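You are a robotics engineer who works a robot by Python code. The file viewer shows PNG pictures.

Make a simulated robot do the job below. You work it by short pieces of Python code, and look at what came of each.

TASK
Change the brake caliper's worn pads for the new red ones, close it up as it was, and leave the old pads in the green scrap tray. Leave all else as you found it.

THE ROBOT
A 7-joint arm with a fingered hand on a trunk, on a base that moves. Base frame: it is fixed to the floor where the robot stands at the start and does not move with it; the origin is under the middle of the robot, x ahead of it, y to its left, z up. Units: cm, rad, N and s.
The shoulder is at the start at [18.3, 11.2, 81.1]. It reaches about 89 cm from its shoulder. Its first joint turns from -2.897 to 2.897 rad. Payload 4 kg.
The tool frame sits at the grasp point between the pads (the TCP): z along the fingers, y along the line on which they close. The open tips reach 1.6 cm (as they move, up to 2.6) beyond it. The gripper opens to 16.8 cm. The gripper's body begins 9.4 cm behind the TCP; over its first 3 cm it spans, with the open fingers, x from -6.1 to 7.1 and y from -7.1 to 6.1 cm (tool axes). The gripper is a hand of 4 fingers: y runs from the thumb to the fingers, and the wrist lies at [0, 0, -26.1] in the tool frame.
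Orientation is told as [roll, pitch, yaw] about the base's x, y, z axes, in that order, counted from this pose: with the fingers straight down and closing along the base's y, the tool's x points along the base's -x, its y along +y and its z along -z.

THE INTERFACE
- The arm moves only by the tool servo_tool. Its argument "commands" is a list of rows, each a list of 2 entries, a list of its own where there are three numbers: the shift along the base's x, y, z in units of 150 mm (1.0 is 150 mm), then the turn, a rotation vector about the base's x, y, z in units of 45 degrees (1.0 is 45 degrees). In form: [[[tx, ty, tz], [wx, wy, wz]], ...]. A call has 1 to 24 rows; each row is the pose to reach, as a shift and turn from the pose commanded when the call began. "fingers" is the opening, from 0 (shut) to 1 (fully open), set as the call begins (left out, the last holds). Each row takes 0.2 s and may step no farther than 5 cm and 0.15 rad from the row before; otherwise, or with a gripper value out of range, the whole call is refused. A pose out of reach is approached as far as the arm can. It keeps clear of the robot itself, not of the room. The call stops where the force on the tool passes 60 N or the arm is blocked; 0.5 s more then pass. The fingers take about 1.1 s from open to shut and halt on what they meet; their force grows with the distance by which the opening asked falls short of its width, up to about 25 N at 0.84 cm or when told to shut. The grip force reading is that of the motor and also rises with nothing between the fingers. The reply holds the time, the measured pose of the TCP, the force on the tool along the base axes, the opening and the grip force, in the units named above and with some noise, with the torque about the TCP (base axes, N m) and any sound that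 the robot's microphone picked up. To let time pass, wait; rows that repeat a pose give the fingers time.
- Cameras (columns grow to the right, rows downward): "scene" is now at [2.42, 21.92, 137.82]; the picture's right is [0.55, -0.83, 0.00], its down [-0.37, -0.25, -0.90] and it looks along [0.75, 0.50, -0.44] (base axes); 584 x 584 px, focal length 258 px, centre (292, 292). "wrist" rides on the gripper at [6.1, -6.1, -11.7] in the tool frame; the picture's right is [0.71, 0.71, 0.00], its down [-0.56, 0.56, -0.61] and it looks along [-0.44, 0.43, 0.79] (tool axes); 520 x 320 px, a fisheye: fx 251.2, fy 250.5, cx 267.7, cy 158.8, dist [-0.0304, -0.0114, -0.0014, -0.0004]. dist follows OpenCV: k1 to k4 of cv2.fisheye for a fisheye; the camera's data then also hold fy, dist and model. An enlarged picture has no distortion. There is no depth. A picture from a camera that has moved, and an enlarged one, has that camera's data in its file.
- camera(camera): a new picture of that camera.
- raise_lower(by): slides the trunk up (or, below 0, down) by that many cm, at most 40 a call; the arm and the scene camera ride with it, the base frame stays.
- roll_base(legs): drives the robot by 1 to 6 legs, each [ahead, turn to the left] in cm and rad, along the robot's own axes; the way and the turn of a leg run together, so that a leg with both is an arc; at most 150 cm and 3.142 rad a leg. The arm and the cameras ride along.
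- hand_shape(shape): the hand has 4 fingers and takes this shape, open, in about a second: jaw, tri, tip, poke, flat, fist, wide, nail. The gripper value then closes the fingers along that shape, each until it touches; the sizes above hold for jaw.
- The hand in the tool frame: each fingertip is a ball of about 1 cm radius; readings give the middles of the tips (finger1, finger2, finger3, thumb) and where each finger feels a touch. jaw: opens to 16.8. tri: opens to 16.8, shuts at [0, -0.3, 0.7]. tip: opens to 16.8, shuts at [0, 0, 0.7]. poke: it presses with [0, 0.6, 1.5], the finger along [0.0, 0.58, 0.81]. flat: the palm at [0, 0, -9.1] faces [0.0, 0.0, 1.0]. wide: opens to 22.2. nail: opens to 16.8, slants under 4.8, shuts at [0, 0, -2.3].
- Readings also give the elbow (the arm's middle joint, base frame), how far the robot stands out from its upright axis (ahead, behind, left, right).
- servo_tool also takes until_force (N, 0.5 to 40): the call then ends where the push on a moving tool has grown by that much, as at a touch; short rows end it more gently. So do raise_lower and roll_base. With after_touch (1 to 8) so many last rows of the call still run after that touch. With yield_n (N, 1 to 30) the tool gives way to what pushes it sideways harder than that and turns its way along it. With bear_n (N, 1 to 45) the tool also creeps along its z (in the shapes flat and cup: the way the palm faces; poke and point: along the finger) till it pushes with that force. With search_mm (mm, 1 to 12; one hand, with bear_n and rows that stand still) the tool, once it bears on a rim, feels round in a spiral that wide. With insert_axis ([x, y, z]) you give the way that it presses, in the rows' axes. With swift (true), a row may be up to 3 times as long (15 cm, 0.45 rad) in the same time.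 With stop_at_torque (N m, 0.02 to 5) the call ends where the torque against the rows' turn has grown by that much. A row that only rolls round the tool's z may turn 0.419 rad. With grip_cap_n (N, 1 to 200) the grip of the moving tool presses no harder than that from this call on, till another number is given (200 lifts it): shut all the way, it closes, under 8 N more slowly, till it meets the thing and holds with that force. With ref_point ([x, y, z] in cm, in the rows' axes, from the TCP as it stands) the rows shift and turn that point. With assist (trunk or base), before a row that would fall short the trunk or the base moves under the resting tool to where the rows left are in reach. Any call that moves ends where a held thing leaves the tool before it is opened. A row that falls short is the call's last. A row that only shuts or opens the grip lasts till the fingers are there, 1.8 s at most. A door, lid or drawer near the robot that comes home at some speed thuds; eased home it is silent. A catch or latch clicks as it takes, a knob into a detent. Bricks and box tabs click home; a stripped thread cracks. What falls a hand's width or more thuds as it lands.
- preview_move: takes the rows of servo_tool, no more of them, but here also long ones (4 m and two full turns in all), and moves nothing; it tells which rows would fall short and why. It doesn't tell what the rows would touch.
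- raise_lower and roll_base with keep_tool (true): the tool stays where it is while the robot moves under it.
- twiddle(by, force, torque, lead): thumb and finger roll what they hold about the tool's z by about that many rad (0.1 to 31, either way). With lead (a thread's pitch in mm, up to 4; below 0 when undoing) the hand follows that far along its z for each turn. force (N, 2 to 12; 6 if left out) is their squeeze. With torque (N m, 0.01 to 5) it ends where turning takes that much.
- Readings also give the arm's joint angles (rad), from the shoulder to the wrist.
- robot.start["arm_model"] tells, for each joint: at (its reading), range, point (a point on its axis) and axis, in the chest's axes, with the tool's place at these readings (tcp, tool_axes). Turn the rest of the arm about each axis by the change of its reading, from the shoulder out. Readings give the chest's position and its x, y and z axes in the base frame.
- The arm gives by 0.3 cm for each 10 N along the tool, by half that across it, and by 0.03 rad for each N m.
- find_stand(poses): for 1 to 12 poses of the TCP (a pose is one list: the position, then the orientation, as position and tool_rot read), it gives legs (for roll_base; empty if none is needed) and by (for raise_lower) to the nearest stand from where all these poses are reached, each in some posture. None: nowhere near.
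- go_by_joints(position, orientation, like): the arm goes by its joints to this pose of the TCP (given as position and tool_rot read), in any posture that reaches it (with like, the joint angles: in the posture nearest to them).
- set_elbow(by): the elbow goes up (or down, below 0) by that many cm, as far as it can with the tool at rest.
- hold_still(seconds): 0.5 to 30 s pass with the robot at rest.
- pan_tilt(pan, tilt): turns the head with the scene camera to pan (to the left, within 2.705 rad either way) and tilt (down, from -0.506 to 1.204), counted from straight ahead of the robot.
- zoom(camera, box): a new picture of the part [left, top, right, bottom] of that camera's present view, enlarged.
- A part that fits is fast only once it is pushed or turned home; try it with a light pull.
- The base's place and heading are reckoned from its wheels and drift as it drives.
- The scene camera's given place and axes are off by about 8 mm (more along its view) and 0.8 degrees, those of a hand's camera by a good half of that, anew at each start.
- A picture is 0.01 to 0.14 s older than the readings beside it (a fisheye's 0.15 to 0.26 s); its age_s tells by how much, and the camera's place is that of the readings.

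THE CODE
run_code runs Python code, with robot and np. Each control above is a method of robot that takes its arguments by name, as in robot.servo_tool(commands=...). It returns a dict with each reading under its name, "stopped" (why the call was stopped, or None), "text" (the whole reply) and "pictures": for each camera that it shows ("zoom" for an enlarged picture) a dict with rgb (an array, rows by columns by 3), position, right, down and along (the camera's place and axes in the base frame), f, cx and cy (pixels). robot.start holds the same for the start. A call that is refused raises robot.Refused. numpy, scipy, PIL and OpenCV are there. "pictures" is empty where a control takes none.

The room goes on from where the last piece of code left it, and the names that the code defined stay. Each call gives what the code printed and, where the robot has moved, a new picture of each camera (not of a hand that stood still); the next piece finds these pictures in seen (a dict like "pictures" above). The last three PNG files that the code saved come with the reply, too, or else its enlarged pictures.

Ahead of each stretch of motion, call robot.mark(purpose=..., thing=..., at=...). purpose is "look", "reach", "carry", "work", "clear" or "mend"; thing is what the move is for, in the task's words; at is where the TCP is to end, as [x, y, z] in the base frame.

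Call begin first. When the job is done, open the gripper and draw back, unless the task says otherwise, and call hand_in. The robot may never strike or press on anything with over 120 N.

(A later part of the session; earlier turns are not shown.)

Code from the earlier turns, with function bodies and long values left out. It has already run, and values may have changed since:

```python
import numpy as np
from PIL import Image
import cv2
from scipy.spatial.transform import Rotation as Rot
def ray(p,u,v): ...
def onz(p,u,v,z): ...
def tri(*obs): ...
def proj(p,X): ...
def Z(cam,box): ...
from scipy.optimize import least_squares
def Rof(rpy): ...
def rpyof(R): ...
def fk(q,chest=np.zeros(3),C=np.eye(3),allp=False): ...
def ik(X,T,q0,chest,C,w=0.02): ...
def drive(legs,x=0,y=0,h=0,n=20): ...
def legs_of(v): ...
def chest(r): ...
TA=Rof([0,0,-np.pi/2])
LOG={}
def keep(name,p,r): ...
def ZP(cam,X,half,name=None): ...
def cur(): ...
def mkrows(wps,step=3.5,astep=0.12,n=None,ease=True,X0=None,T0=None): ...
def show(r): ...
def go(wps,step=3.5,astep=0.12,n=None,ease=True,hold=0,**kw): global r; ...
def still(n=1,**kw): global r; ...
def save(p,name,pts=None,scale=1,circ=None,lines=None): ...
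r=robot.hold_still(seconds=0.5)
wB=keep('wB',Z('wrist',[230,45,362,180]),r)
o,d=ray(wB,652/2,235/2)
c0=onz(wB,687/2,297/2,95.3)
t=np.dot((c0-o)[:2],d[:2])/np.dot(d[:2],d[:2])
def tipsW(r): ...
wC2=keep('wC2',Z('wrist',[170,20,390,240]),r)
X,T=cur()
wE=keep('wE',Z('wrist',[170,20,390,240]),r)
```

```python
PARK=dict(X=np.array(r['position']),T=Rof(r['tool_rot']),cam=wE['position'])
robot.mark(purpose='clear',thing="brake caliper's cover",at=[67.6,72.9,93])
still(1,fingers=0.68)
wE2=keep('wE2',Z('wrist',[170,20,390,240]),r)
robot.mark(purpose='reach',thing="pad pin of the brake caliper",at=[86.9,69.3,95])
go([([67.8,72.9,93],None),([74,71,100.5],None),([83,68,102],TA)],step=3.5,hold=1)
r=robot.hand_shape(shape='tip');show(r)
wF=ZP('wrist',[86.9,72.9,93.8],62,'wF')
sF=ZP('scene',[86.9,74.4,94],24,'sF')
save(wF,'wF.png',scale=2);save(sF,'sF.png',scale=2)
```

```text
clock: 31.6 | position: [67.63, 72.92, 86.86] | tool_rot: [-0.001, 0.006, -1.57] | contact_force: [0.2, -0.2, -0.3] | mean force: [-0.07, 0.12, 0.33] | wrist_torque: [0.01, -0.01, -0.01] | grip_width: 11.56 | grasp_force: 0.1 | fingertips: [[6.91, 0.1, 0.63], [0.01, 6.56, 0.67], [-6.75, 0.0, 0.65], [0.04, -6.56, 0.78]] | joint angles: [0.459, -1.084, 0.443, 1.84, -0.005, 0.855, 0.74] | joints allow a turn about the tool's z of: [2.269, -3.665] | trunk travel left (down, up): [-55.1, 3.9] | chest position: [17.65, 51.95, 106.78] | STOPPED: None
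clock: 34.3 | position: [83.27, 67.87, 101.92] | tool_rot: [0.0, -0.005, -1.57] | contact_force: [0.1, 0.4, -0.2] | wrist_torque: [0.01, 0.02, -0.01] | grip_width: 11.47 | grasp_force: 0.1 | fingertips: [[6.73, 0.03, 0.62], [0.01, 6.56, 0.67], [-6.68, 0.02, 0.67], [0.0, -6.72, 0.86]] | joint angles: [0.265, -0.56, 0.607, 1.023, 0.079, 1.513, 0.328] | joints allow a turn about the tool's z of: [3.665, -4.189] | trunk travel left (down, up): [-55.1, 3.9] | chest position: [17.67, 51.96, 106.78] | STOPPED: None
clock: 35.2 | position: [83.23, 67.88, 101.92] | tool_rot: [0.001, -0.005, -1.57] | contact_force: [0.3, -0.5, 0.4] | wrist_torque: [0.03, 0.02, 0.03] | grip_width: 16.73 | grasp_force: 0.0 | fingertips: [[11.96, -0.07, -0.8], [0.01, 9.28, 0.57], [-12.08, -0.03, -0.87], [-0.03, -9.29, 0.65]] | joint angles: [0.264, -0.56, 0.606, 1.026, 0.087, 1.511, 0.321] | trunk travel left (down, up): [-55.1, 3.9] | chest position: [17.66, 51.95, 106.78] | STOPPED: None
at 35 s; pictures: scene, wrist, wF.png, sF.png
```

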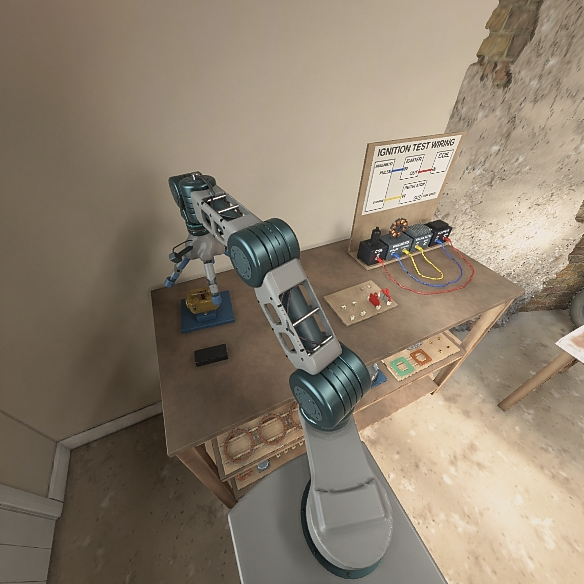

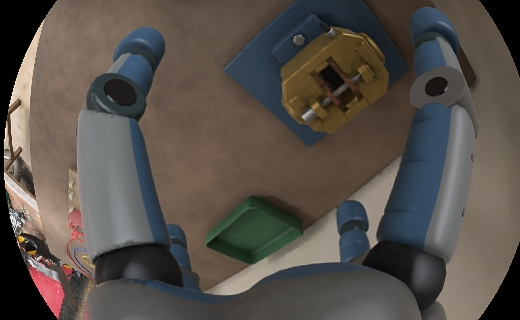

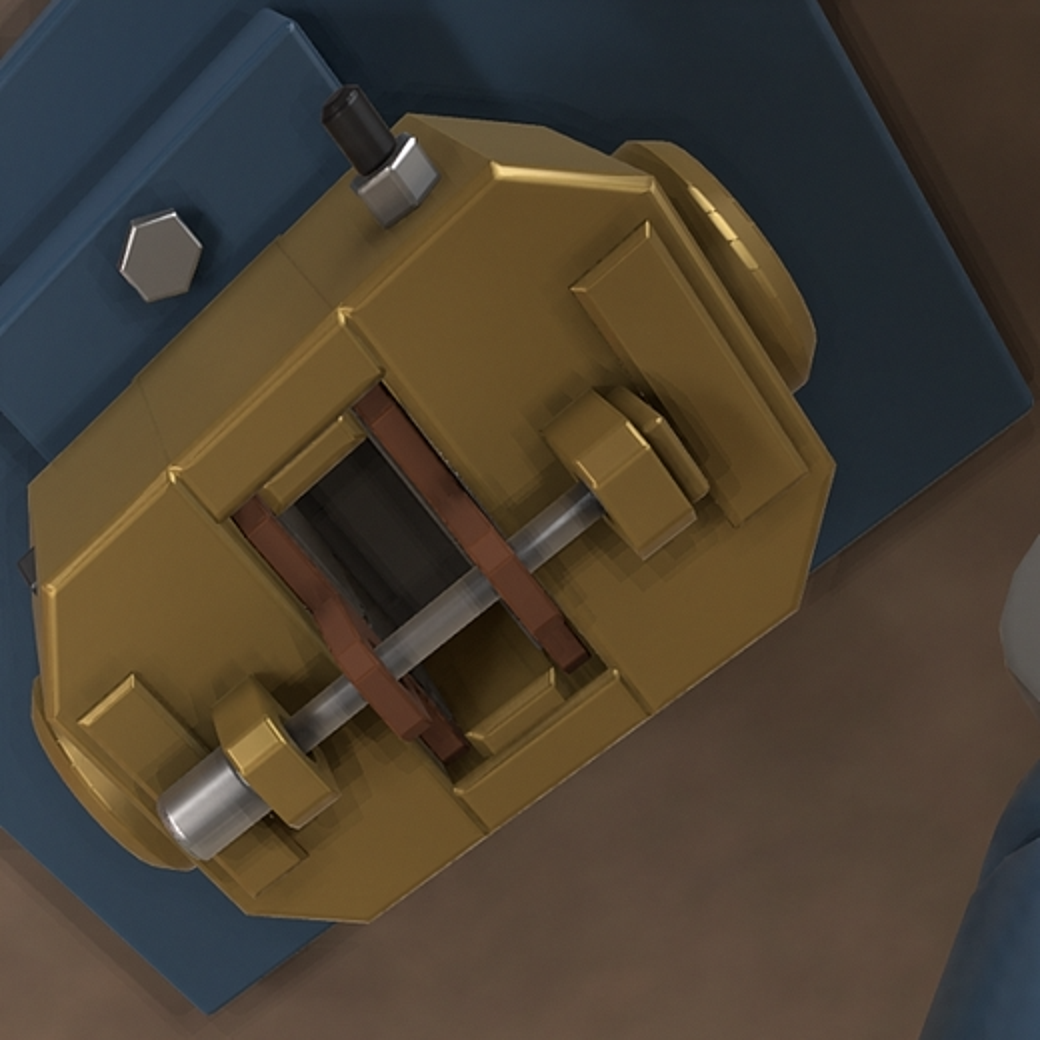

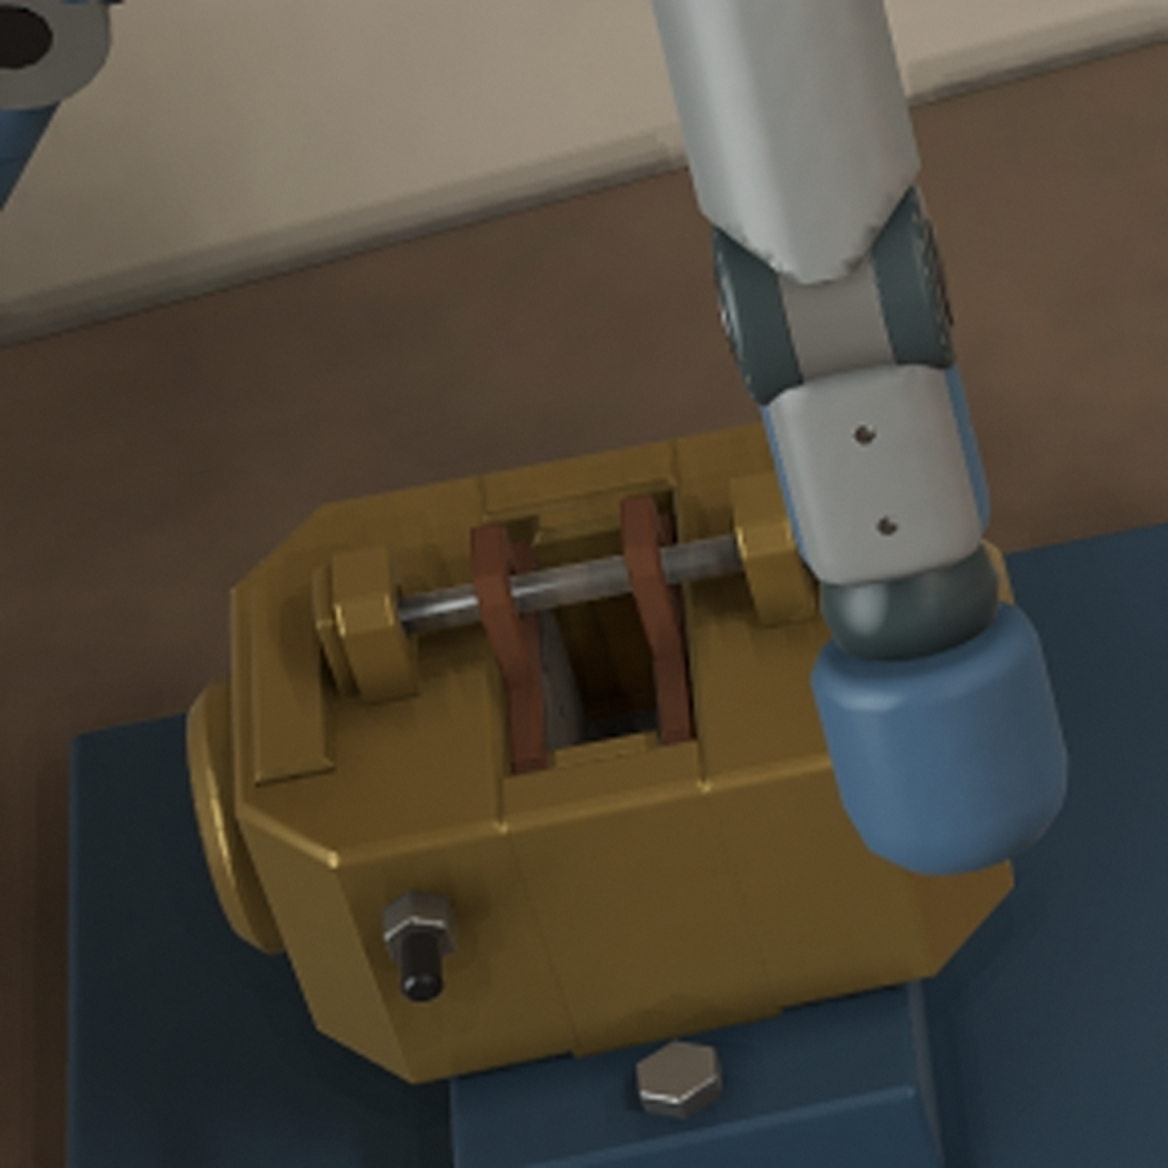

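```python
wF1=ZP('wrist',[86.9,69.6,94.2],24,'wF1');wF2=ZP('wrist',[86.9,72.9,94],32,'wF2');wF3=ZP('wrist',[86.9,76,94],26,'wF3')
for k in ('wF1','wF2','wF3'): save(LOG[k],k+'.png',scale=2)
```

```text
at 35 s; pictures: wF1.png, wF2.png, wF3.png
```

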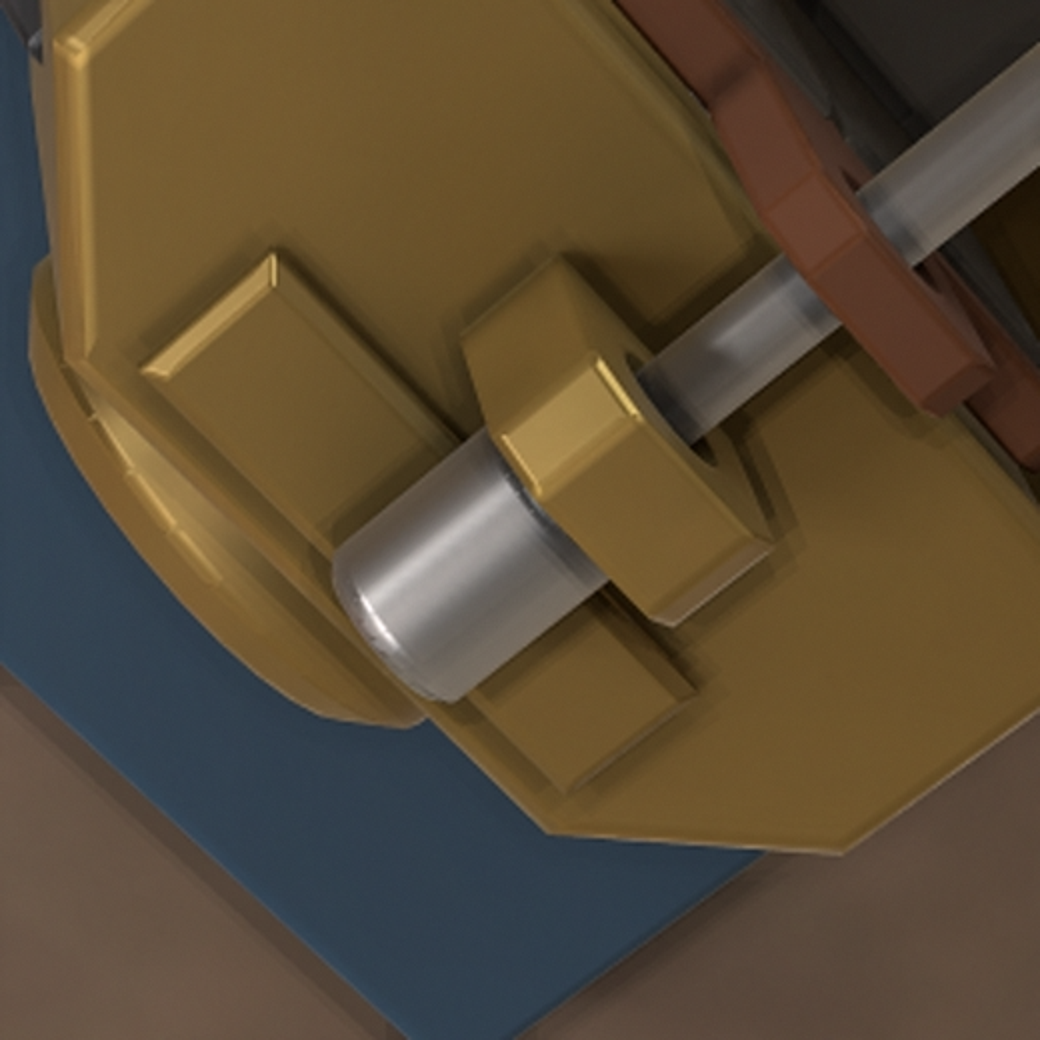

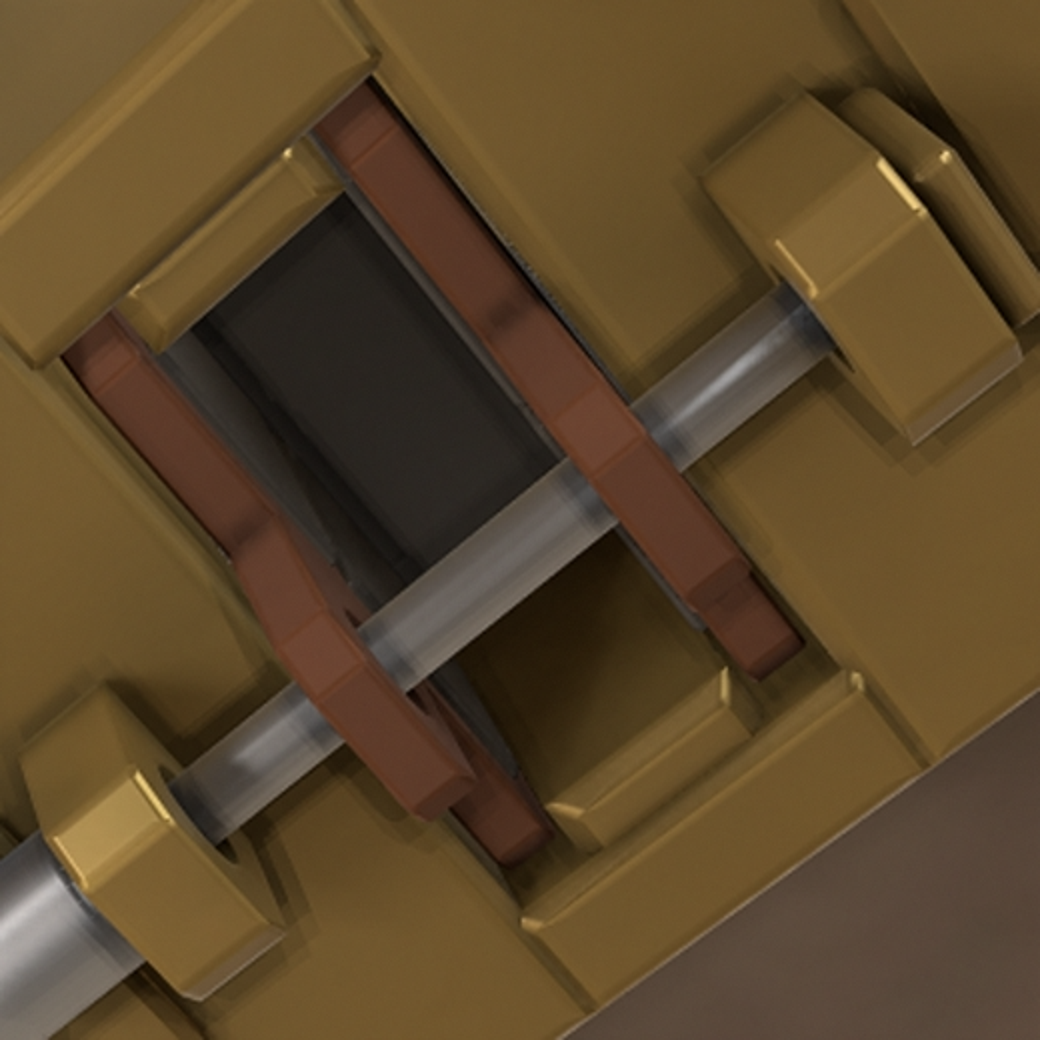

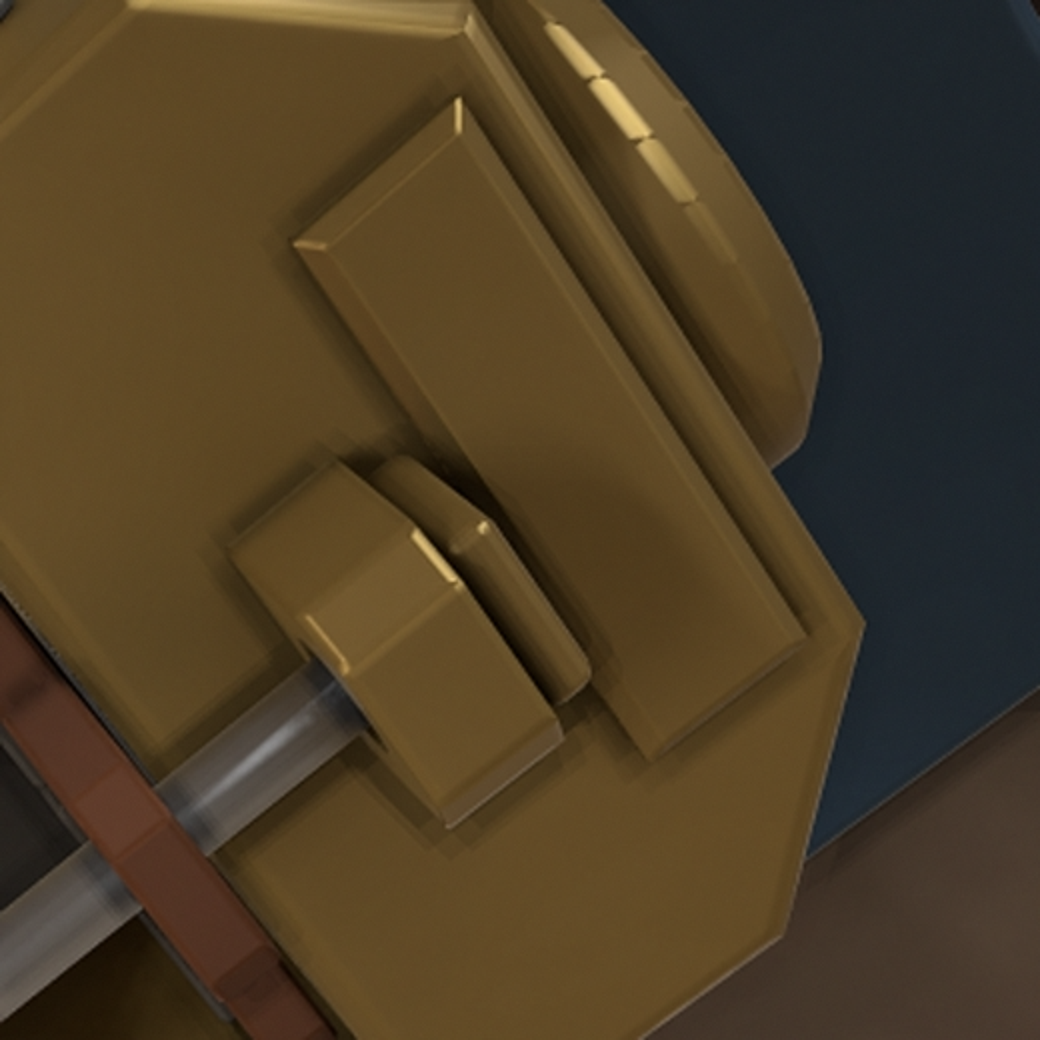

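```python
def adj(p,dt,dr,ht=np.zeros(3),hr=np.zeros(3)):
    # dt,dr world-frame per-view corrections; ht,hr camera-frame mount corrections
    q=dict(p);Rc=np.stack([p['right'],p['down'],p['along']],1)
    u,s,vt=np.linalg.svd(Rc);Rc=u@vt
    q['position']=p['position']+dt+Rc@ht
    Rn=Rot.from_rotvec(dr).as_matrix()@Rc@Rot.from_rotvec(hr).as_matrix()
    q['right'],q['down'],q['along']=Rn.T;return q
obs=[]
def add(view,img,sc,d):
    for k,uv in d.items(): obs.append((view,img,k,np.array(uv)/sc))
add('A','wA2',2,dict(bolt=(234,233),FL=(533,250),LF=(690,263),sL=(393,371),sR=(229,506),FR=(114,606),bL=(360,25),bR=(37,327),FLb=(486,106),LFb=(626,117),FRb=(104,441),nip=(387,168),cFL=(722,360),cFR=(138,815),cBR=(355,992),cBL=(935,586)))
add('A','wA',1,dict(pFL=(283,60),pFR=(33,314),pBL=(463,291)))
add('B','wB',2,dict(bolt=(206,245),FL=(489,207),LF=(655,217),sL=(341,346),sR=(182,501),FR=(72,614),bL=(324,13),bR=(18,346),FLb=(455,103),LFb=(599,115),FRb=(93,467),nip=(335,128),cFL=(687,305),cFR=(90,827),cBR=(328,1008),cBL=(919,576)))
add('B','wBt',2,dict(pFR=(250,420)))
add('C','wC',1,dict(bolt=(119,165),FL=(211,154),LF=(272,160),sL=(158,206),sR=(103,261),FR=(66,297),bL=(162,76),bR=(58,199),FLb=(206,117),LFb=(257,120),nip=(154,124),cFL=(283,195),cFR=(72,375),cBR=(163,434),cBL=(370,291)))
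add('F','wF',2,dict(bolt=(161,257),FL=(497,170),LF=(652,183),sL=(343,315),sR=(172,475),FR=(50,591),bL=(290,22),FLb=(409,114),LFb=(547,127),FRb=(29,484),nip=(342,100),LB=(831,464),BL=(797,608),BR=(370,918),RB=(249,910),RF=(49,713),pBL=(1031,402),pBR=(211,1011)))
names=['bolt','bL','bR','FLb','LFb','FRb','nip']
par0=dict(cx=86.9,cy=72.9,cz=93.2,yaw=0,a=3.2,b=3.3,c=1.9,d=4.4,e=1.3,cl=4.4,cw=2.1,ch=2.1,px=7.5,py=8.5,pz=-6.8,pox=0,poy=0,bz=0.)
def model(pv):
    g=dict(zip(par0,pv));a,b,c,d,e=[g[k] for k in 'abcde']
    M=dict(FL=(-a,b,0),FR=(-a,-b,0),BL=(a,b,0),BR=(a,-b,0),LF=(-c,d,0),LB=(c,d,0),RF=(-c,-d,0),RB=(c,-d,0),sL=(-a,e,0),sR=(-a,-e,0))
    for k,(sx,sy) in dict(FL=(-1,1),FR=(-1,-1),BL=(1,1),BR=(1,-1)).items():
        M['c'+k]=(sx*g['cw'],sy*g['cl'],g['ch']);M['p'+k]=(sx*g['px']+g['pox'],sy*g['py']+g['poy'],g['pz'])
    fr=pv[len(par0):].reshape(-1,3)
    for n,x in zip(names,fr): M[n]=x
    Rz=Rot.from_euler('z',g['yaw']).as_matrix();o=np.array([g['cx'],g['cy'],g['cz']])
    return {k:o+Rz@np.array(v) for k,v in M.items()},g
fr0=np.array([(-4.4,0,-3.5),(-5,3,-4),(-5,-3,-4),(-3.2,3.3,-4),(-1.9,4.4,-4),(-3.2,-3.3,-4),(-4.5,2.7,-1)],float)
views=['A','B','C','F'];npv=len(par0)+fr0.size
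def res(v):
    M,g=model(v[:npv]);hr=v[npv:npv+3];D=v[npv+3:].reshape(-1,6);out=[]
    cache={}
    for vw,img,k,uv in obs:
        i=views.index(vw)
        if img not in cache: cache[img]=adj(LOG[img],D[i,:3],D[i,3:],hr=hr)
        out+=list((proj(cache[img],M[k])[0]-uv)/1.0)
    out+=list(D[:,:3].ravel()/0.08)+list(D[:,3:].ravel()/0.001)+list(hr/0.008)+[g['bz'],g['pox']/0.3,g['poy']/0.3]
    return np.array(out)
s=least_squares(res,np.r_[list(par0.values()),fr0.ravel(),np.zeros(3+6*len(views))],loss='soft_l1')
M,g=model(s.x[:npv]);print({k:round(float(v),3) for k,v in g.items()});print('hr',s.x[npv:npv+3]);print(s.x[npv+3:].reshape(-1,6));print('rms',np.sqrt(np.mean(s.fun[:2*len(obs)]**2)))
print({k:M[k] for k in names})
hr=s.x[npv:npv+3];DF=s.x[npv+3:].reshape(-1,6)[3]
f1,f2,f3=[adj(LOG[k],DF[:3],DF[3:],hr=hr) for k in ('wF1','wF2','wF3')]
def onx(p,u,v,x):
    o,d=ray(p,u,v); return o+d*(x-o[0])/d[0]
def ony(p,u,v,y):
    o,d=ray(p,u,v); return o+d*(y-o[1])/d[1]
print('shaft',[onx(f2,u/2,v/2,g['cx']) for u,v in [(200,807),(315,716),(388,660),(595,492),(660,437),(808,318)]])
print('head',[onx(f1,u/2,v/2,g['cx']) for u,v in [(548,505),(393,622)]])
```

```text
{'cx': 87.002, 'cy': 73.023, 'cz': 93.29, 'yaw': 0.002, 'a': 3.527, 'b': 3.388, 'c': 2.178, 'd': 4.556, 'e': 1.299, 'cl': 4.409, 'cw': 2.037, 'ch': 2.014, 'px': 7.505, 'py': 8.475, 'pz': -6.888, 'pox': 0.052, 'poy': -0.035, 'bz': -0.0}
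hr [ 0.003  0.001 -0.001]
[[-0.17   0.123 -0.052  0.001  0.001 -0.   ]
 [ 0.029 -0.033 -0.019 -0.    -0.     0.   ]
 [-0.016 -0.079  0.041 -0.001 -0.     0.001]
 [ 0.093  0.02   0.027  0.    -0.    -0.   ]]
rms 1.0176194343958873
{'bolt': array([82.382, 73.004, 89.194]), 'bL': array([81.567, 75.953, 88.823]), 'bR': array([81.539, 70.172, 89.013]), 'FLb': array([83.426, 76.419, 89.06 ]), 'LFb': array([84.77 , 77.609, 89.159]), 'FRb': array([83.38 , 69.611, 89.133]), 'nip': array([81.97 , 75.654, 92.198])}
shaft [array([87.002, 70.832, 94.118]), array([87.002, 71.724, 94.137]), array([87.002, 72.268, 94.167]), array([87.002, 73.767, 94.154]), array([87.002, 74.227, 94.127]), array([87.002, 75.22 , 94.13 ])]
head [array([87.002, 69.961, 94.151]), array([87.002, 68.858, 94.073])]
at 35 s; pictures: none, as the robot has not moved
```

```python
CAL=dict(g);CM=dict(M);HR=hr.copy()
zt=g['cz']
print('lugR base',[onz(f1,u/2,v/2,zt) for u,v in [(463,333),(556,256)]])
print('ribR base',[onz(f1,u/2,v/2,zt) for u,v in [(141,370),(274,251)]])
print('ribR top', [ony(f1,u/2,v/2,y) for u,v,y in [(694,692,69.75),(568,793,68.8)]])
print('lugL base',[onz(f3,u/2,v/2,zt) for u,v in [(230,545),(333,460)]])
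print('slot',[onz(f2,u/2,v/2,zt) for u,v in [(372,62),(40,366),(858,680),(528,924)]])
print('ribs in slot',[onz(f2,u/2,v/2,zt-0.3) for u,v in [(289,154),(135,292),(725,678),(555,808)]])
CMD=[np.array([83.0,68.0,102.03]),TA.copy()]
def go(wps,step=3.5,astep=0.12,n=None,ease=True,hold=0,rel='cmd',extra=None,**kw):
    global r
    X0,T0=(CMD if rel=='cmd' else cur())
    rows=mkrows(wps,step,astep,n,ease,X0,T0);rows+= [rows[-1]]*hold
    last=rows[-1]
    if extra: rows=rows+extra
    r=robot.servo_tool(commands=rows,**kw);show(r)
    if r['stopped'] or kw.get('yield_n') or kw.get('bear_n'): CMD[0],CMD[1]=cur()
    else:
        last=rows[-1]
        CMD[0]=CMD[0]+15*np.array(last[0]);CMD[1]=Rot.from_rotvec(np.array(last[1])*np.pi/4).as_matrix()@CMD[1]
    return r
robot.mark(purpose='reach',thing="pad pin of the brake caliper",at=[86.97,69.0,95.15])
go([([86.0,68.8,99.5],TA),([86.97,69.0,97.0],TA)],step=1.3,fingers=0.17,hold=1)
wG=ZP('wrist',[86.9,71,94.5],62,'wG')
sG=ZP('scene',[86.9,72,95],24,'sG')
tp=tipsW(r)[[1,3]]
save(wG,'wG.png',scale=2,circ=[(t,1.0) for t in tp],pts=[CM[k] for k in ('FL','FR','BL','BR','LF','LB','RF','RB','sL','sR','bolt')]);save(sG,'sG.png',scale=2)
```

```text
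lugR base [array([86.252, 70.103, 93.29 ]), array([86.257, 70.761, 93.29 ])]
ribR base [array([85.14, 68.66, 93.29]), array([85.128, 69.663, 93.29 ])]
ribR top [array([88.727, 69.75 , 93.821]), array([88.754, 68.8  , 93.82 ])]
lugL base [array([86.238, 75.269, 93.29 ]), array([86.245, 75.924, 93.29 ])]
slot [array([84.351, 74.243, 93.29 ]), array([84.372, 71.773, 93.29 ]), array([89.709, 74.275, 93.29 ]), array([89.693, 71.761, 93.29 ])]
ribs in slot [array([84.537, 73.589, 92.99 ]), array([84.535, 72.436, 92.99 ]), array([89.265, 73.662, 92.99 ]), array([89.268, 72.346, 92.99 ])]
clock: 37.3 | position: [87.18, 68.98, 97.04] | tool_rot: [0.001, -0.005, -1.57] | contact_force: [0.4, 0.0, 0.0] | wrist_torque: [-0.01, -0.01, 0.02] | grip_width: 3.49 | grasp_force: 0.9 | fingertips: [[12.37, 0.01, -1.31], [-0.02, 2.78, 0.64], [-12.47, -0.07, -1.26], [0.01, -2.6, 0.69]] | joint angles: [0.188, -0.443, 0.805, 0.866, 0.056, 1.471, 0.311] | joints allow a turn about the tool's z of: [2.793, -4.014] | trunk travel left (down, up): [-55.1, 3.9] | chest position: [17.66, 51.95, 106.78] | STOPPED: None
at 37 s; pictures: scene, wrist, wG.png, sG.png
```

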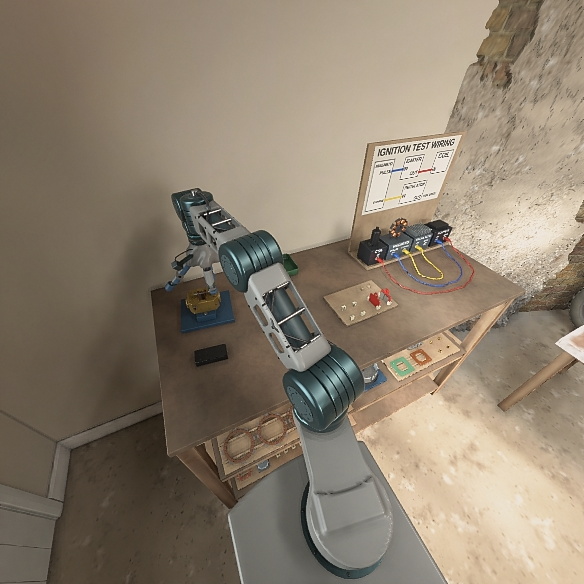

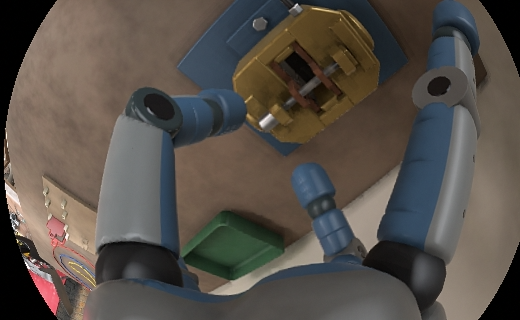

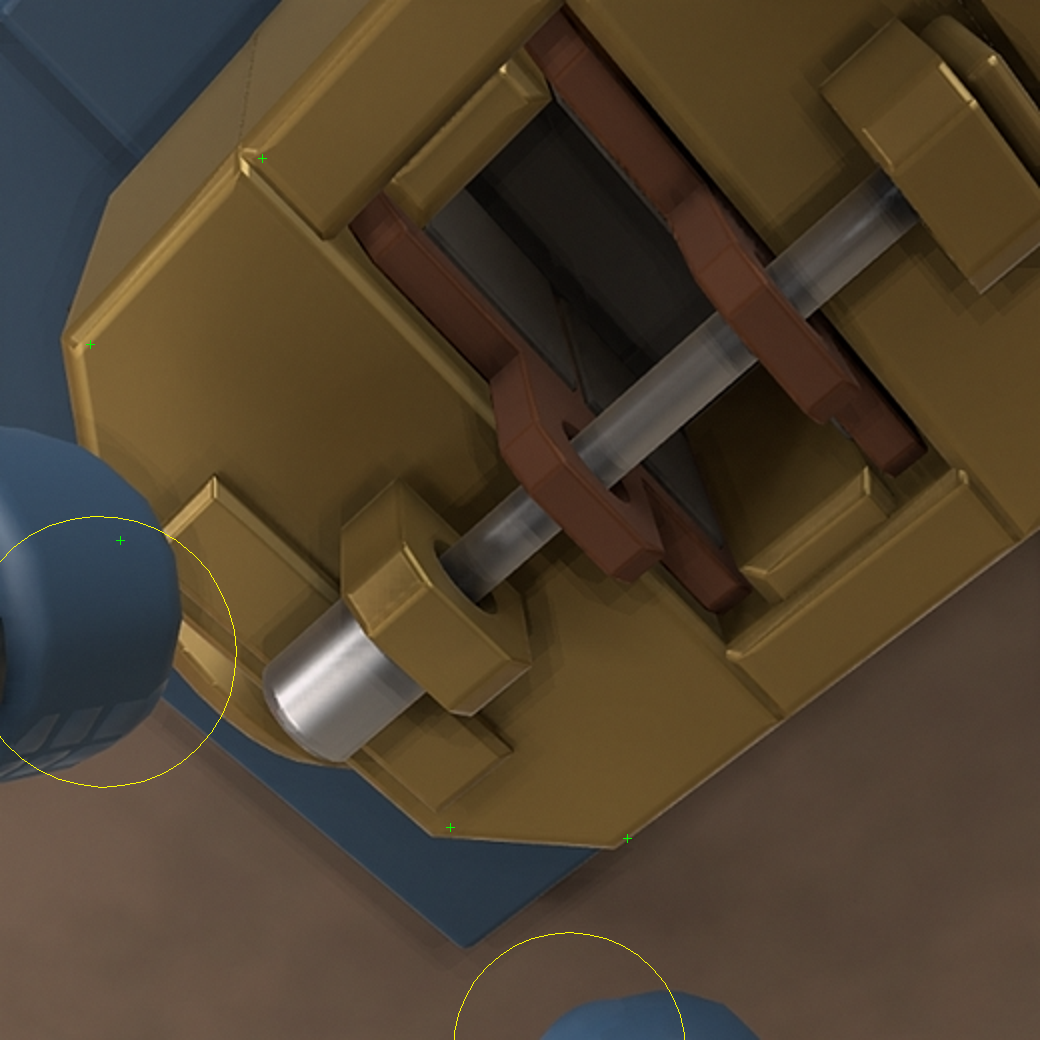

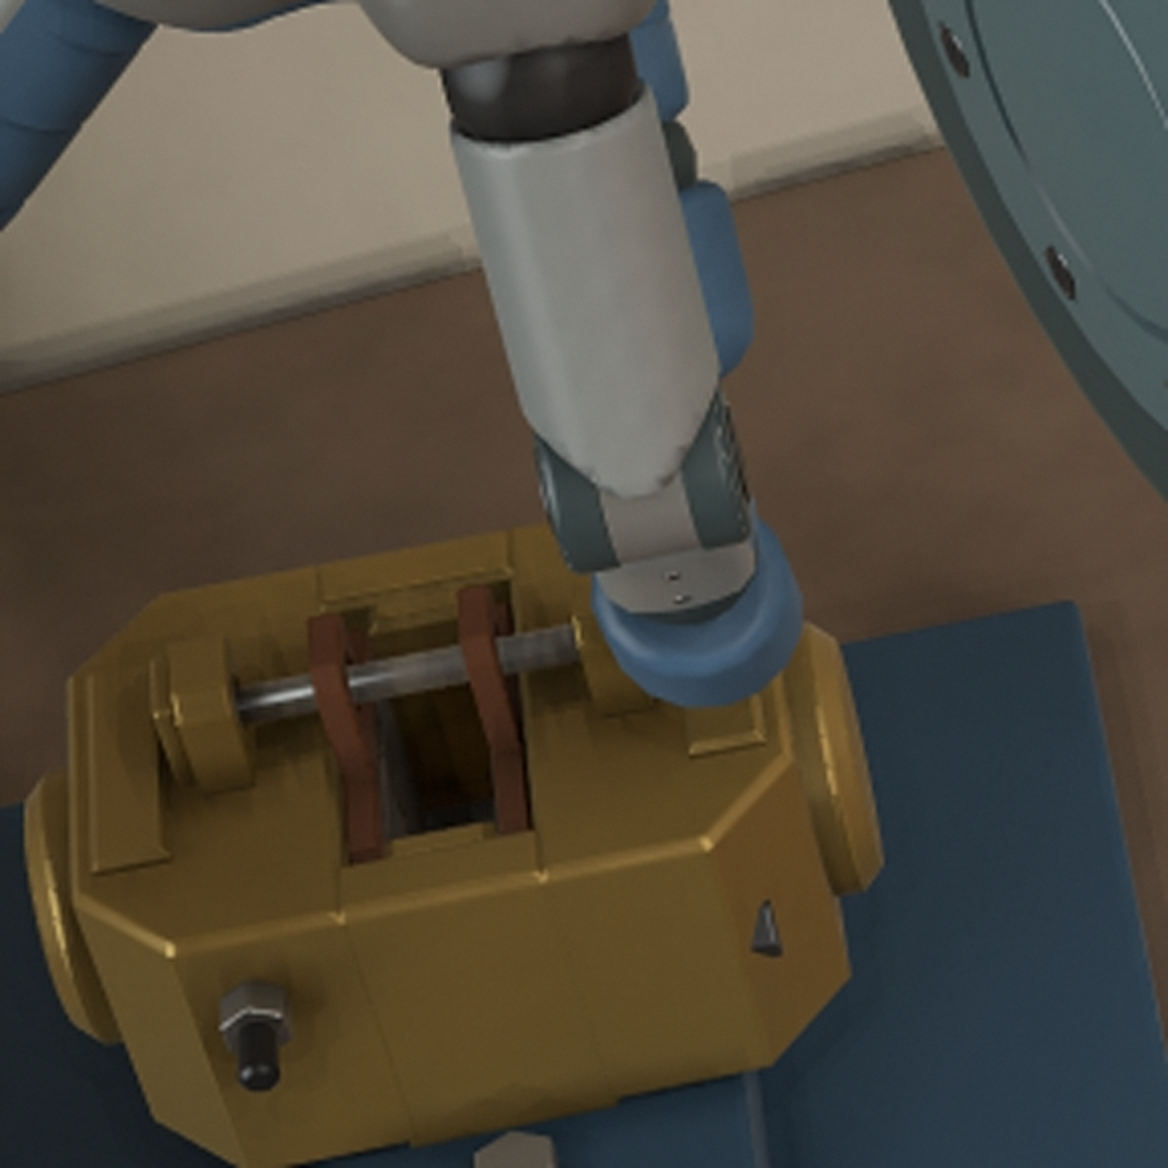

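```python
def settle():
    global r
    r=robot.hold_still(seconds=0.5);show(r)
settle()
wG=ZP('wrist',[86.9,72.5,93.5],85,'wG')
wG2=ZP('wrist',[86.9,69.5,95],55,'wG2')
def ortho(p,o,ex,ey,n,m,res):
    # image: rows along ex, cols along ey, centred on o
    a=(np.arange(n)-(n-1)/2)*res;b=(np.arange(m)-(m-1)/2)*res
    X=o+a[:,None,None]*np.array(ex)+b[None,:,None]*np.array(ey)
    uv=(proj(p,X.reshape(-1,3))-0.5).reshape(n,m,2).astype(np.float32)
    return cv2.remap(p['rgb'],uv[...,0],uv[...,1],cv2.INTER_CUBIC)
CO=np.array([CAL['cx'],CAL['cy'],CAL['cz']])
FREF=adj(LOG['wF'],DF[:3],DF[3:],hr=HR)
oF=ortho(FREF,CO,[-1,0,0],[0,-1,0],450,550,0.02);oG=ortho(adj(wG,np.zeros(3),np.zeros(3),hr=HR),CO,[-1,0,0],[0,-1,0],450,550,0.02)
Image.fromarray(np.concatenate([oF,oG],0)).save('o.png')
tp=tipsW(r)[[1,3]]
save(wG2,'wG.png',scale=2,circ=[(t,1.0) for t in tp],pts=[CM[k] for k in ('FL','FR','BL','BR','LF','LB','RF','RB','sL','sR','bolt')])
```

```text
clock: 37.8 | position: [87.18, 68.98, 97.05] | tool_rot: [0.001, -0.005, -1.57] | contact_force: [-0.6, 0.0, -0.5] | mean force: [-0.06, -0.38, -0.03] | wrist_torque: [0.01, -0.04, -0.02] | grip_width: 2.94 | grasp_force: 0.0 | fingertips: [[12.43, 0.05, -1.26], [-0.07, 2.17, 0.54], [-12.35, 0.05, -1.17], [0.0, -2.1, 0.59]] | joint angles: [0.188, -0.443, 0.803, 0.867, 0.054, 1.471, 0.312] | trunk travel left (down, up): [-55.1, 3.9] | chest position: [17.66, 51.95, 106.78] | STOPPED: None
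at 38 s; pictures: scene, wrist, o.png, wG.png
```

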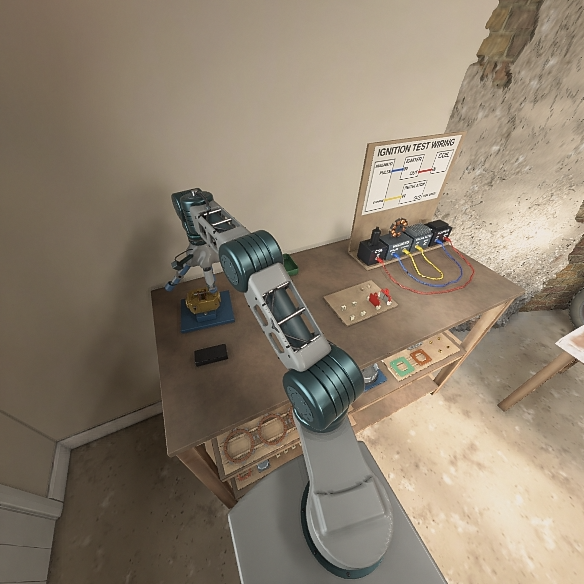

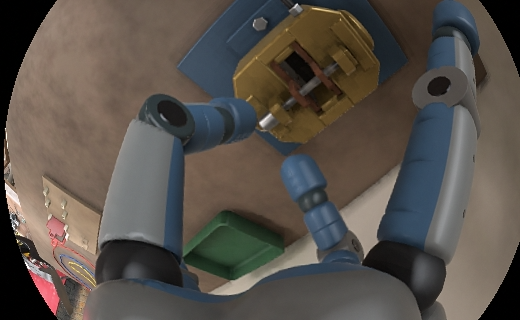

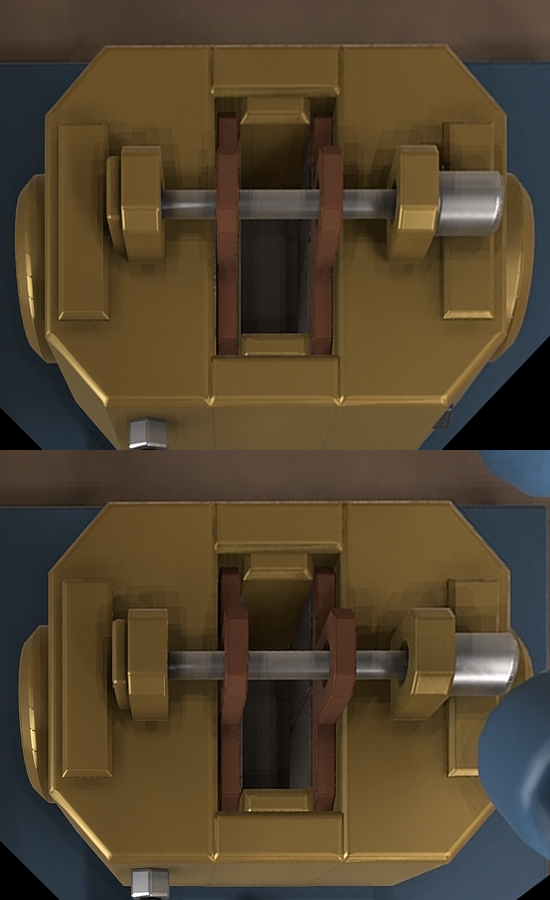

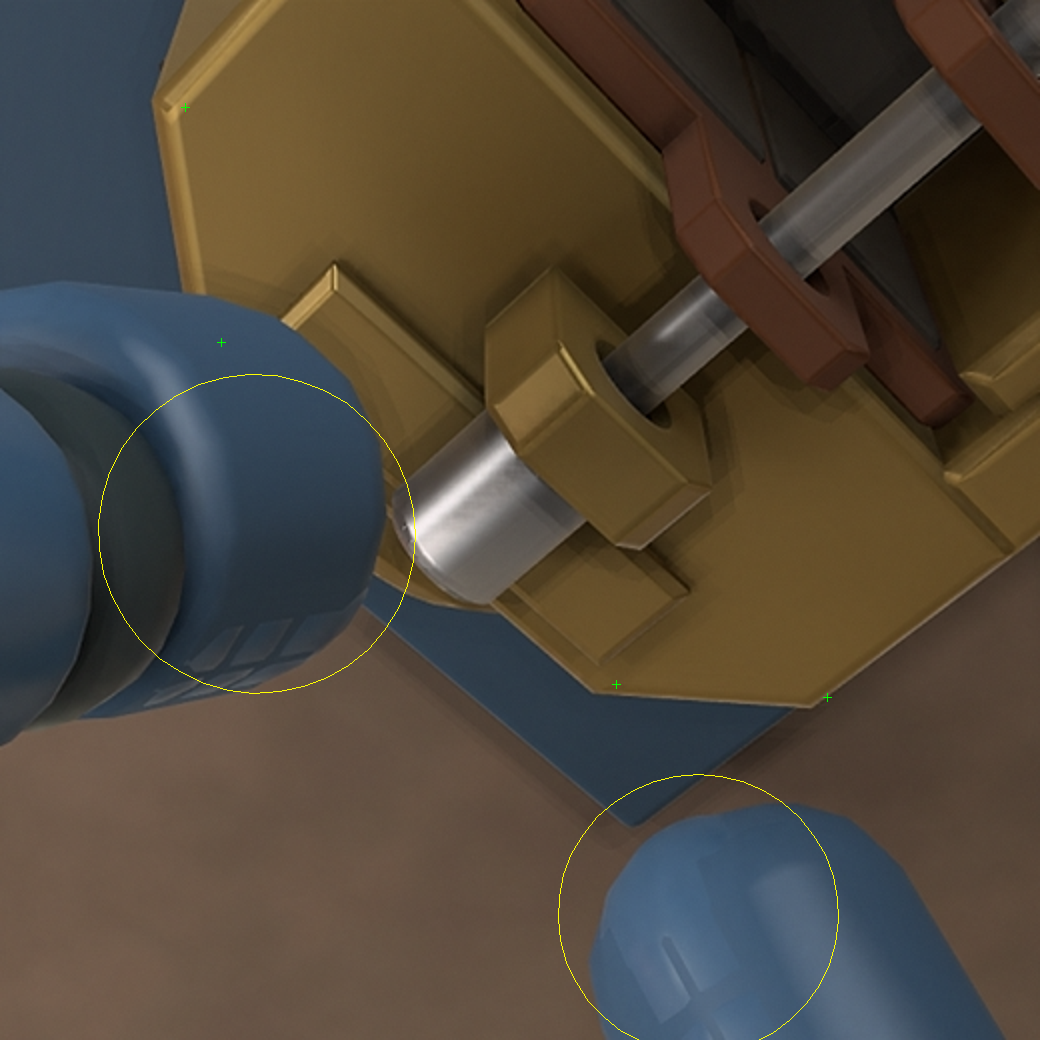

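```python
def grad(im):
    g=cv2.GaussianBlur(np.log(im.astype(np.float32)+20),(0,0),1.2)
    return np.concatenate([cv2.Sobel(g,cv2.CV_32F,1,0),cv2.Sobel(g,cv2.CV_32F,0,1)],2)[...,[0,2,3,5]]
gF=grad(oF)
PATCH=[(107,47),(210,52),(337,52),(444,46),(505,106),(47,112),(50,334),(106,400),(210,400),(342,400),(445,402),(500,335),(60,316),(107,316),(447,314),(492,314),(213,95),(337,95),(215,356),(337,356),(60,126),(128,260)]
def o2w(u,v): return CO+np.array([-(v-224.5)*0.02,-(u-274.5)*0.02,0])
def locate(p,verbose=True,skip=(),dt0=None):
    x=np.zeros(6)
    if dt0 is not None: x[:3]=dt0
    for it,R_ in enumerate((22,8,5)):
        q=adj(p,x[:3],x[3:],hr=HR);o=ortho(q,CO,[-1,0,0],[0,-1,0],450+80,550+80,0.02);gq=grad(o);C=[]
        for i,(u,v) in enumerate(PATCH):
            if i in skip: continue
            h=17;t=gF[v-h:v+h+1,u-h:u+h+1];w=gq[v+40-h-R_:v+40+h+R_+1,u+40-h-R_:u+40+h+R_+1]
            m=cv2.matchTemplate(w,t,cv2.TM_CCORR_NORMED);j,k=np.unravel_index(m.argmax(),m.shape)
            if m.max()<0.6 or min(j,k)==0 or max(j,k)==2*R_: continue
            du=k-R_+0.5*(m[j,k-1]-m[j,k+1])/(m[j,k-1]-2*m[j,k]+m[j,k+1]);dv=j-R_+0.5*(m[j-1,k]-m[j+1,k])/(m[j-1,k]-2*m[j,k]+m[j+1,k])
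            C.append((o2w(u,v),proj(q,o2w(u+du,v+dv))[0],i))
        Xs=np.array([c[0] for c in C]);U=np.array([c[1] for c in C]);sc=p['f']/np.linalg.norm(p['position']-CO)*0.02
        f=lambda y:np.r_[((proj(adj(p,y[:3],y[3:],hr=HR),Xs)-U)/sc).ravel(),y[3:]/0.0012,y[:3]/0.5]
        s=least_squares(f,x,loss='cauchy');x=s.x
    e=np.linalg.norm(s.fun[:-6].reshape(-1,2),axis=1)
    if verbose: print('locate: n',len(C),'inl',(e<2).sum(),'med',np.median(e).round(2),'dt',x[:3],'dr',x[3:]*1000)
    return x
def located(p,x): return adj(p,x[:3],x[3:],hr=HR)
for k in ('wF','wG','wD','wC','wC2','wB'):
    p=LOG[k];x=locate(p);q=located(p,x);print(k,'cam',q['position'],'cam in tool',p['T'].T@(q['position']-p['tcp']),'given',p['T'].T@(p['position']-p['tcp']))
```

```text
locate: n 22 inl 22 med 0.04 dt [0.096 0.022 0.03 ] dr [ 0.08  -0.026 -0.219]
wF cam [ 77.046  74.122 113.83 ] cam in tool [  6.187  -6.167 -11.948] given [  6.166  -6.263 -11.917]
locate: n 19 inl 17 med 0.47 dt [0.13  0.071 0.007] dr [ 0.085  0.12  -0.158]
wG cam [ 81.15   75.091 108.737] cam in tool [  6.057  -6.013 -11.724] given [  5.986  -6.143 -11.716]
locate: n 5 inl 4 med 0.48 dt [0.008 0.19  0.278] dr [ 0.014 -0.006  0.035]
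wD cam [ 80.498  79.2   110.628] cam in tool [  6.209  -6.239 -12.102] given [  6.019  -6.248 -11.823]
locate: n 2 inl 1 med 1.3 dt [-0.042 -0.132 -0.043] dr [-0.054  0.004  0.207]
wC cam [ 80.338  78.968 106.757] cam in tool [  6.05   -6.204 -11.812] given [  6.182  -6.161 -11.856]
locate: n 1 inl 1 med 0.0 dt [-0.027 -0.072  0.007] dr [-0.006  0.002 -0.002]
wC2 cam [ 80.313  79.008 106.787] cam in tool [  6.128  -6.169 -11.859] given [  6.2    -6.142 -11.852]
locate: n 5 inl 3 med 1.51 dt [ 0.045 -0.066 -0.053] dr [ 0.054 -0.1   -0.044]
wB cam [ 78.365  78.654 111.707] cam in tool [  6.224  -6.191 -11.752] given [  6.291  -6.237 -11.805]
at 38 s; pictures: none, as the robot has not moved
```

```python
Rcs=[]
for k in ('wA0','wB0','wC','wC2','wD','wE','wF','wG'):
    p=LOG[k];Rcs.append(p['T'].T@np.stack([p['right'],p['down'],p['along']],1))
RM=Rot.from_matrix(Rcs).mean().as_matrix()
def Tcam(p):
    u,s_,vt=np.linalg.svd(np.stack([p['right'],p['down'],p['along']],1));return u@vt@RM.T
p=LOG['wC'];Tc=Tcam(p);camC=p['position']+np.array([-0.016,-0.079,0.041])
tcpC=np.array([CO[0],CO[1],94.4])-Tc@np.array([0.075,0.37,0.6]);MOUNT=Tc.T@(camC-tcpC);print(tcpC,MOUNT)
def where(name,half=85,X=None,**kw):
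    p=ZP('wrist',CO+[0,-0.3,0] if X is None else X,half,name);x=locate(p,**kw);q=located(p,x);T=Rot.from_rotvec(x[3:]).as_matrix()@Tcam(p)
    q['Xm']=q['position']-T@MOUNT;q['Tm']=T;q['x']=x;LOG[name+'L']=q
    print('TCP(model)',q['Xm'],'read',r['position'],'cmd',CMD[0],'rpy',rpyof(T).round(4));return q
q=where('wG')
def nudge(q,X,T=None,**kw):
    # move so that the TCP, as located against the caliper, gets to X,T
    d=np.array(X)-q['Xm'];Tn=None if T is None else T@q['Tm'].T@CMD[1]
    return go([(CMD[0]+d,Tn)],**kw)
d=np.array([87.0,69.1,96.0])-q['Xm'];Tn=TA@q['Tm'].T@CMD[1]
go([(CMD[0]+d,Tn),(CMD[0]+d+[0,0,-1.15],Tn)],step=0.3,ease=False,until_force=2.5)
settle();q=where('wH')
wH2=ZP('wrist',[86.9,69.5,94.5],55,'wH2');save(wH2,'wH.png',scale=2)
sH=ZP('scene',[86.9,72,95],24,'sH')
```

```text
[86.629 72.95  94.998] [  6.03   -6.202 -11.897]
Traceback (most recent call last):
  File "code28", line 14, in <module>
    q=where('wG')
  File "code28", line 11, in where
    p=ZP('wrist',CO+[0,-0.3,0] if X is None else X,half,name);x=locate(p,**kw);q=located(p,x);T=Rot.from_rotvec(x[3:]).as_matrix()@Tcam(p)
  File "code13", line 8, in ZP
    z=Z(cam,[u-half,v-half,u+half,v+half])
  File "code2", line 30, in Z
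    return robot.zoom(camera=cam,box=[float(b) for b in box])['pictures']['zoom']
           ~~~~~~~~~~^^^^^^^^^^^^^^^^^^^^^^^^^^^^^^^^^^^^^^^^
Refused: -1.258435225796262 is not a number from 0 to 320
at 38 s; pictures: none, as the robot has not moved
```

```python
def ZP(cam,X,half,name=None):
    p=robot.camera(camera=cam)['pictures'][cam];H,W=p['rgb'].shape[:2]
    u,v=proj(p,X)[0];u=np.clip(u,half,W-half);v=np.clip(v,half,H-half)
    z=Z(cam,[u-half,v-half,u+half,v+half])
    return keep(name,z,r) if name else z
q=where('wG')
d=np.array([87.0,69.1,96.0])-q['Xm'];Tn=TA@q['Tm'].T@CMD[1];print(d)
assert np.abs(d[:2]).max()<0.6
go([(CMD[0]+d,Tn),(CMD[0]+d+[0,0,-1.15],Tn)],step=0.3,ease=False,until_force=2.5)
settle();q=where('wH')
wH2=ZP('wrist',[86.9,69.5,94.5],55,'wH2');save(wH2,'wH.png',scale=2)
sH=ZP('scene',[86.9,72,95],24,'sH');save(sH,'sH.png')
```

```text
locate: n 19 inl 18 med 0.47 dt [0.131 0.07  0.007] dr [ 0.079  0.112 -0.217]
TCP(model) [87.372 69.02  96.87 ] read [87.18, 68.98, 97.05] cmd [86.97 69.   97.  ] rpy [ 0.001 -0.004 -1.569]
[-0.372  0.08  -0.87 ]
clock: 40.0 | position: [86.77, 69.06, 94.94] | tool_rot: [0.003, 0.001, -1.567] | contact_force: [1.1, 0.3, 0.5] | wrist_torque: [0.02, 0.02, -0.02] | grip_width: 2.86 | grasp_force: 0.1 | fingertips: [[12.52, 0.01, -1.32], [0.02, 2.42, 0.77], [-12.41, 0.07, -1.3], [0.02, -2.39, 0.67]] | joint angles: [0.272, -0.546, 0.815, 0.92, -0.002, 1.403, 0.386] | joints allow a turn about the tool's z of: [2.793, -4.189] | trunk travel left (down, up): [-55.2, 3.8] | chest position: [17.6, 51.86, 106.71] | stopped in row 7: the force on the tool changed by as much as was asked; the commanded pose now lies on the row's line, as far along as the tool got | STOPPED: stopped in row 7: the force on the tool changed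 by as much as was asked; the commanded pose now lies on the row's line, as far along as the tool got
clock: 40.5 | position: [86.77, 69.06, 94.94] | tool_rot: [0.003, 0.001, -1.567] | contact_force: [-0.5, 0.5, 0.2] | mean force: [-0.04, 0.15, 0.89] | wrist_torque: [0.02, 0.02, 0.0] | grip_width: 2.86 | grasp_force: 0.0 | fingertips: [[12.52, 0.01, -1.32], [0.02, 2.42, 0.77], [-12.41, 0.07, -1.3], [0.02, -2.39, 0.67]] | joint angles: [0.272, -0.546, 0.815, 0.92, -0.002, 1.403, 0.386] | trunk travel left (down, up): [-55.2, 3.8] | chest position: [17.6, 51.87, 106.71] | STOPPED: None
locate: n 16 inl 16 med 0.72 dt [0.072 0.008 0.064] dr [ 0.126  0.199 -0.087]
TCP(model) [86.916 69.128 94.89 ] read [86.77, 69.06, 94.94] cmd [86.77 69.06 94.94] rpy [ 0.003  0.001 -1.568]
at 41 s; pictures: scene, wrist, wH.png, sH.png
```

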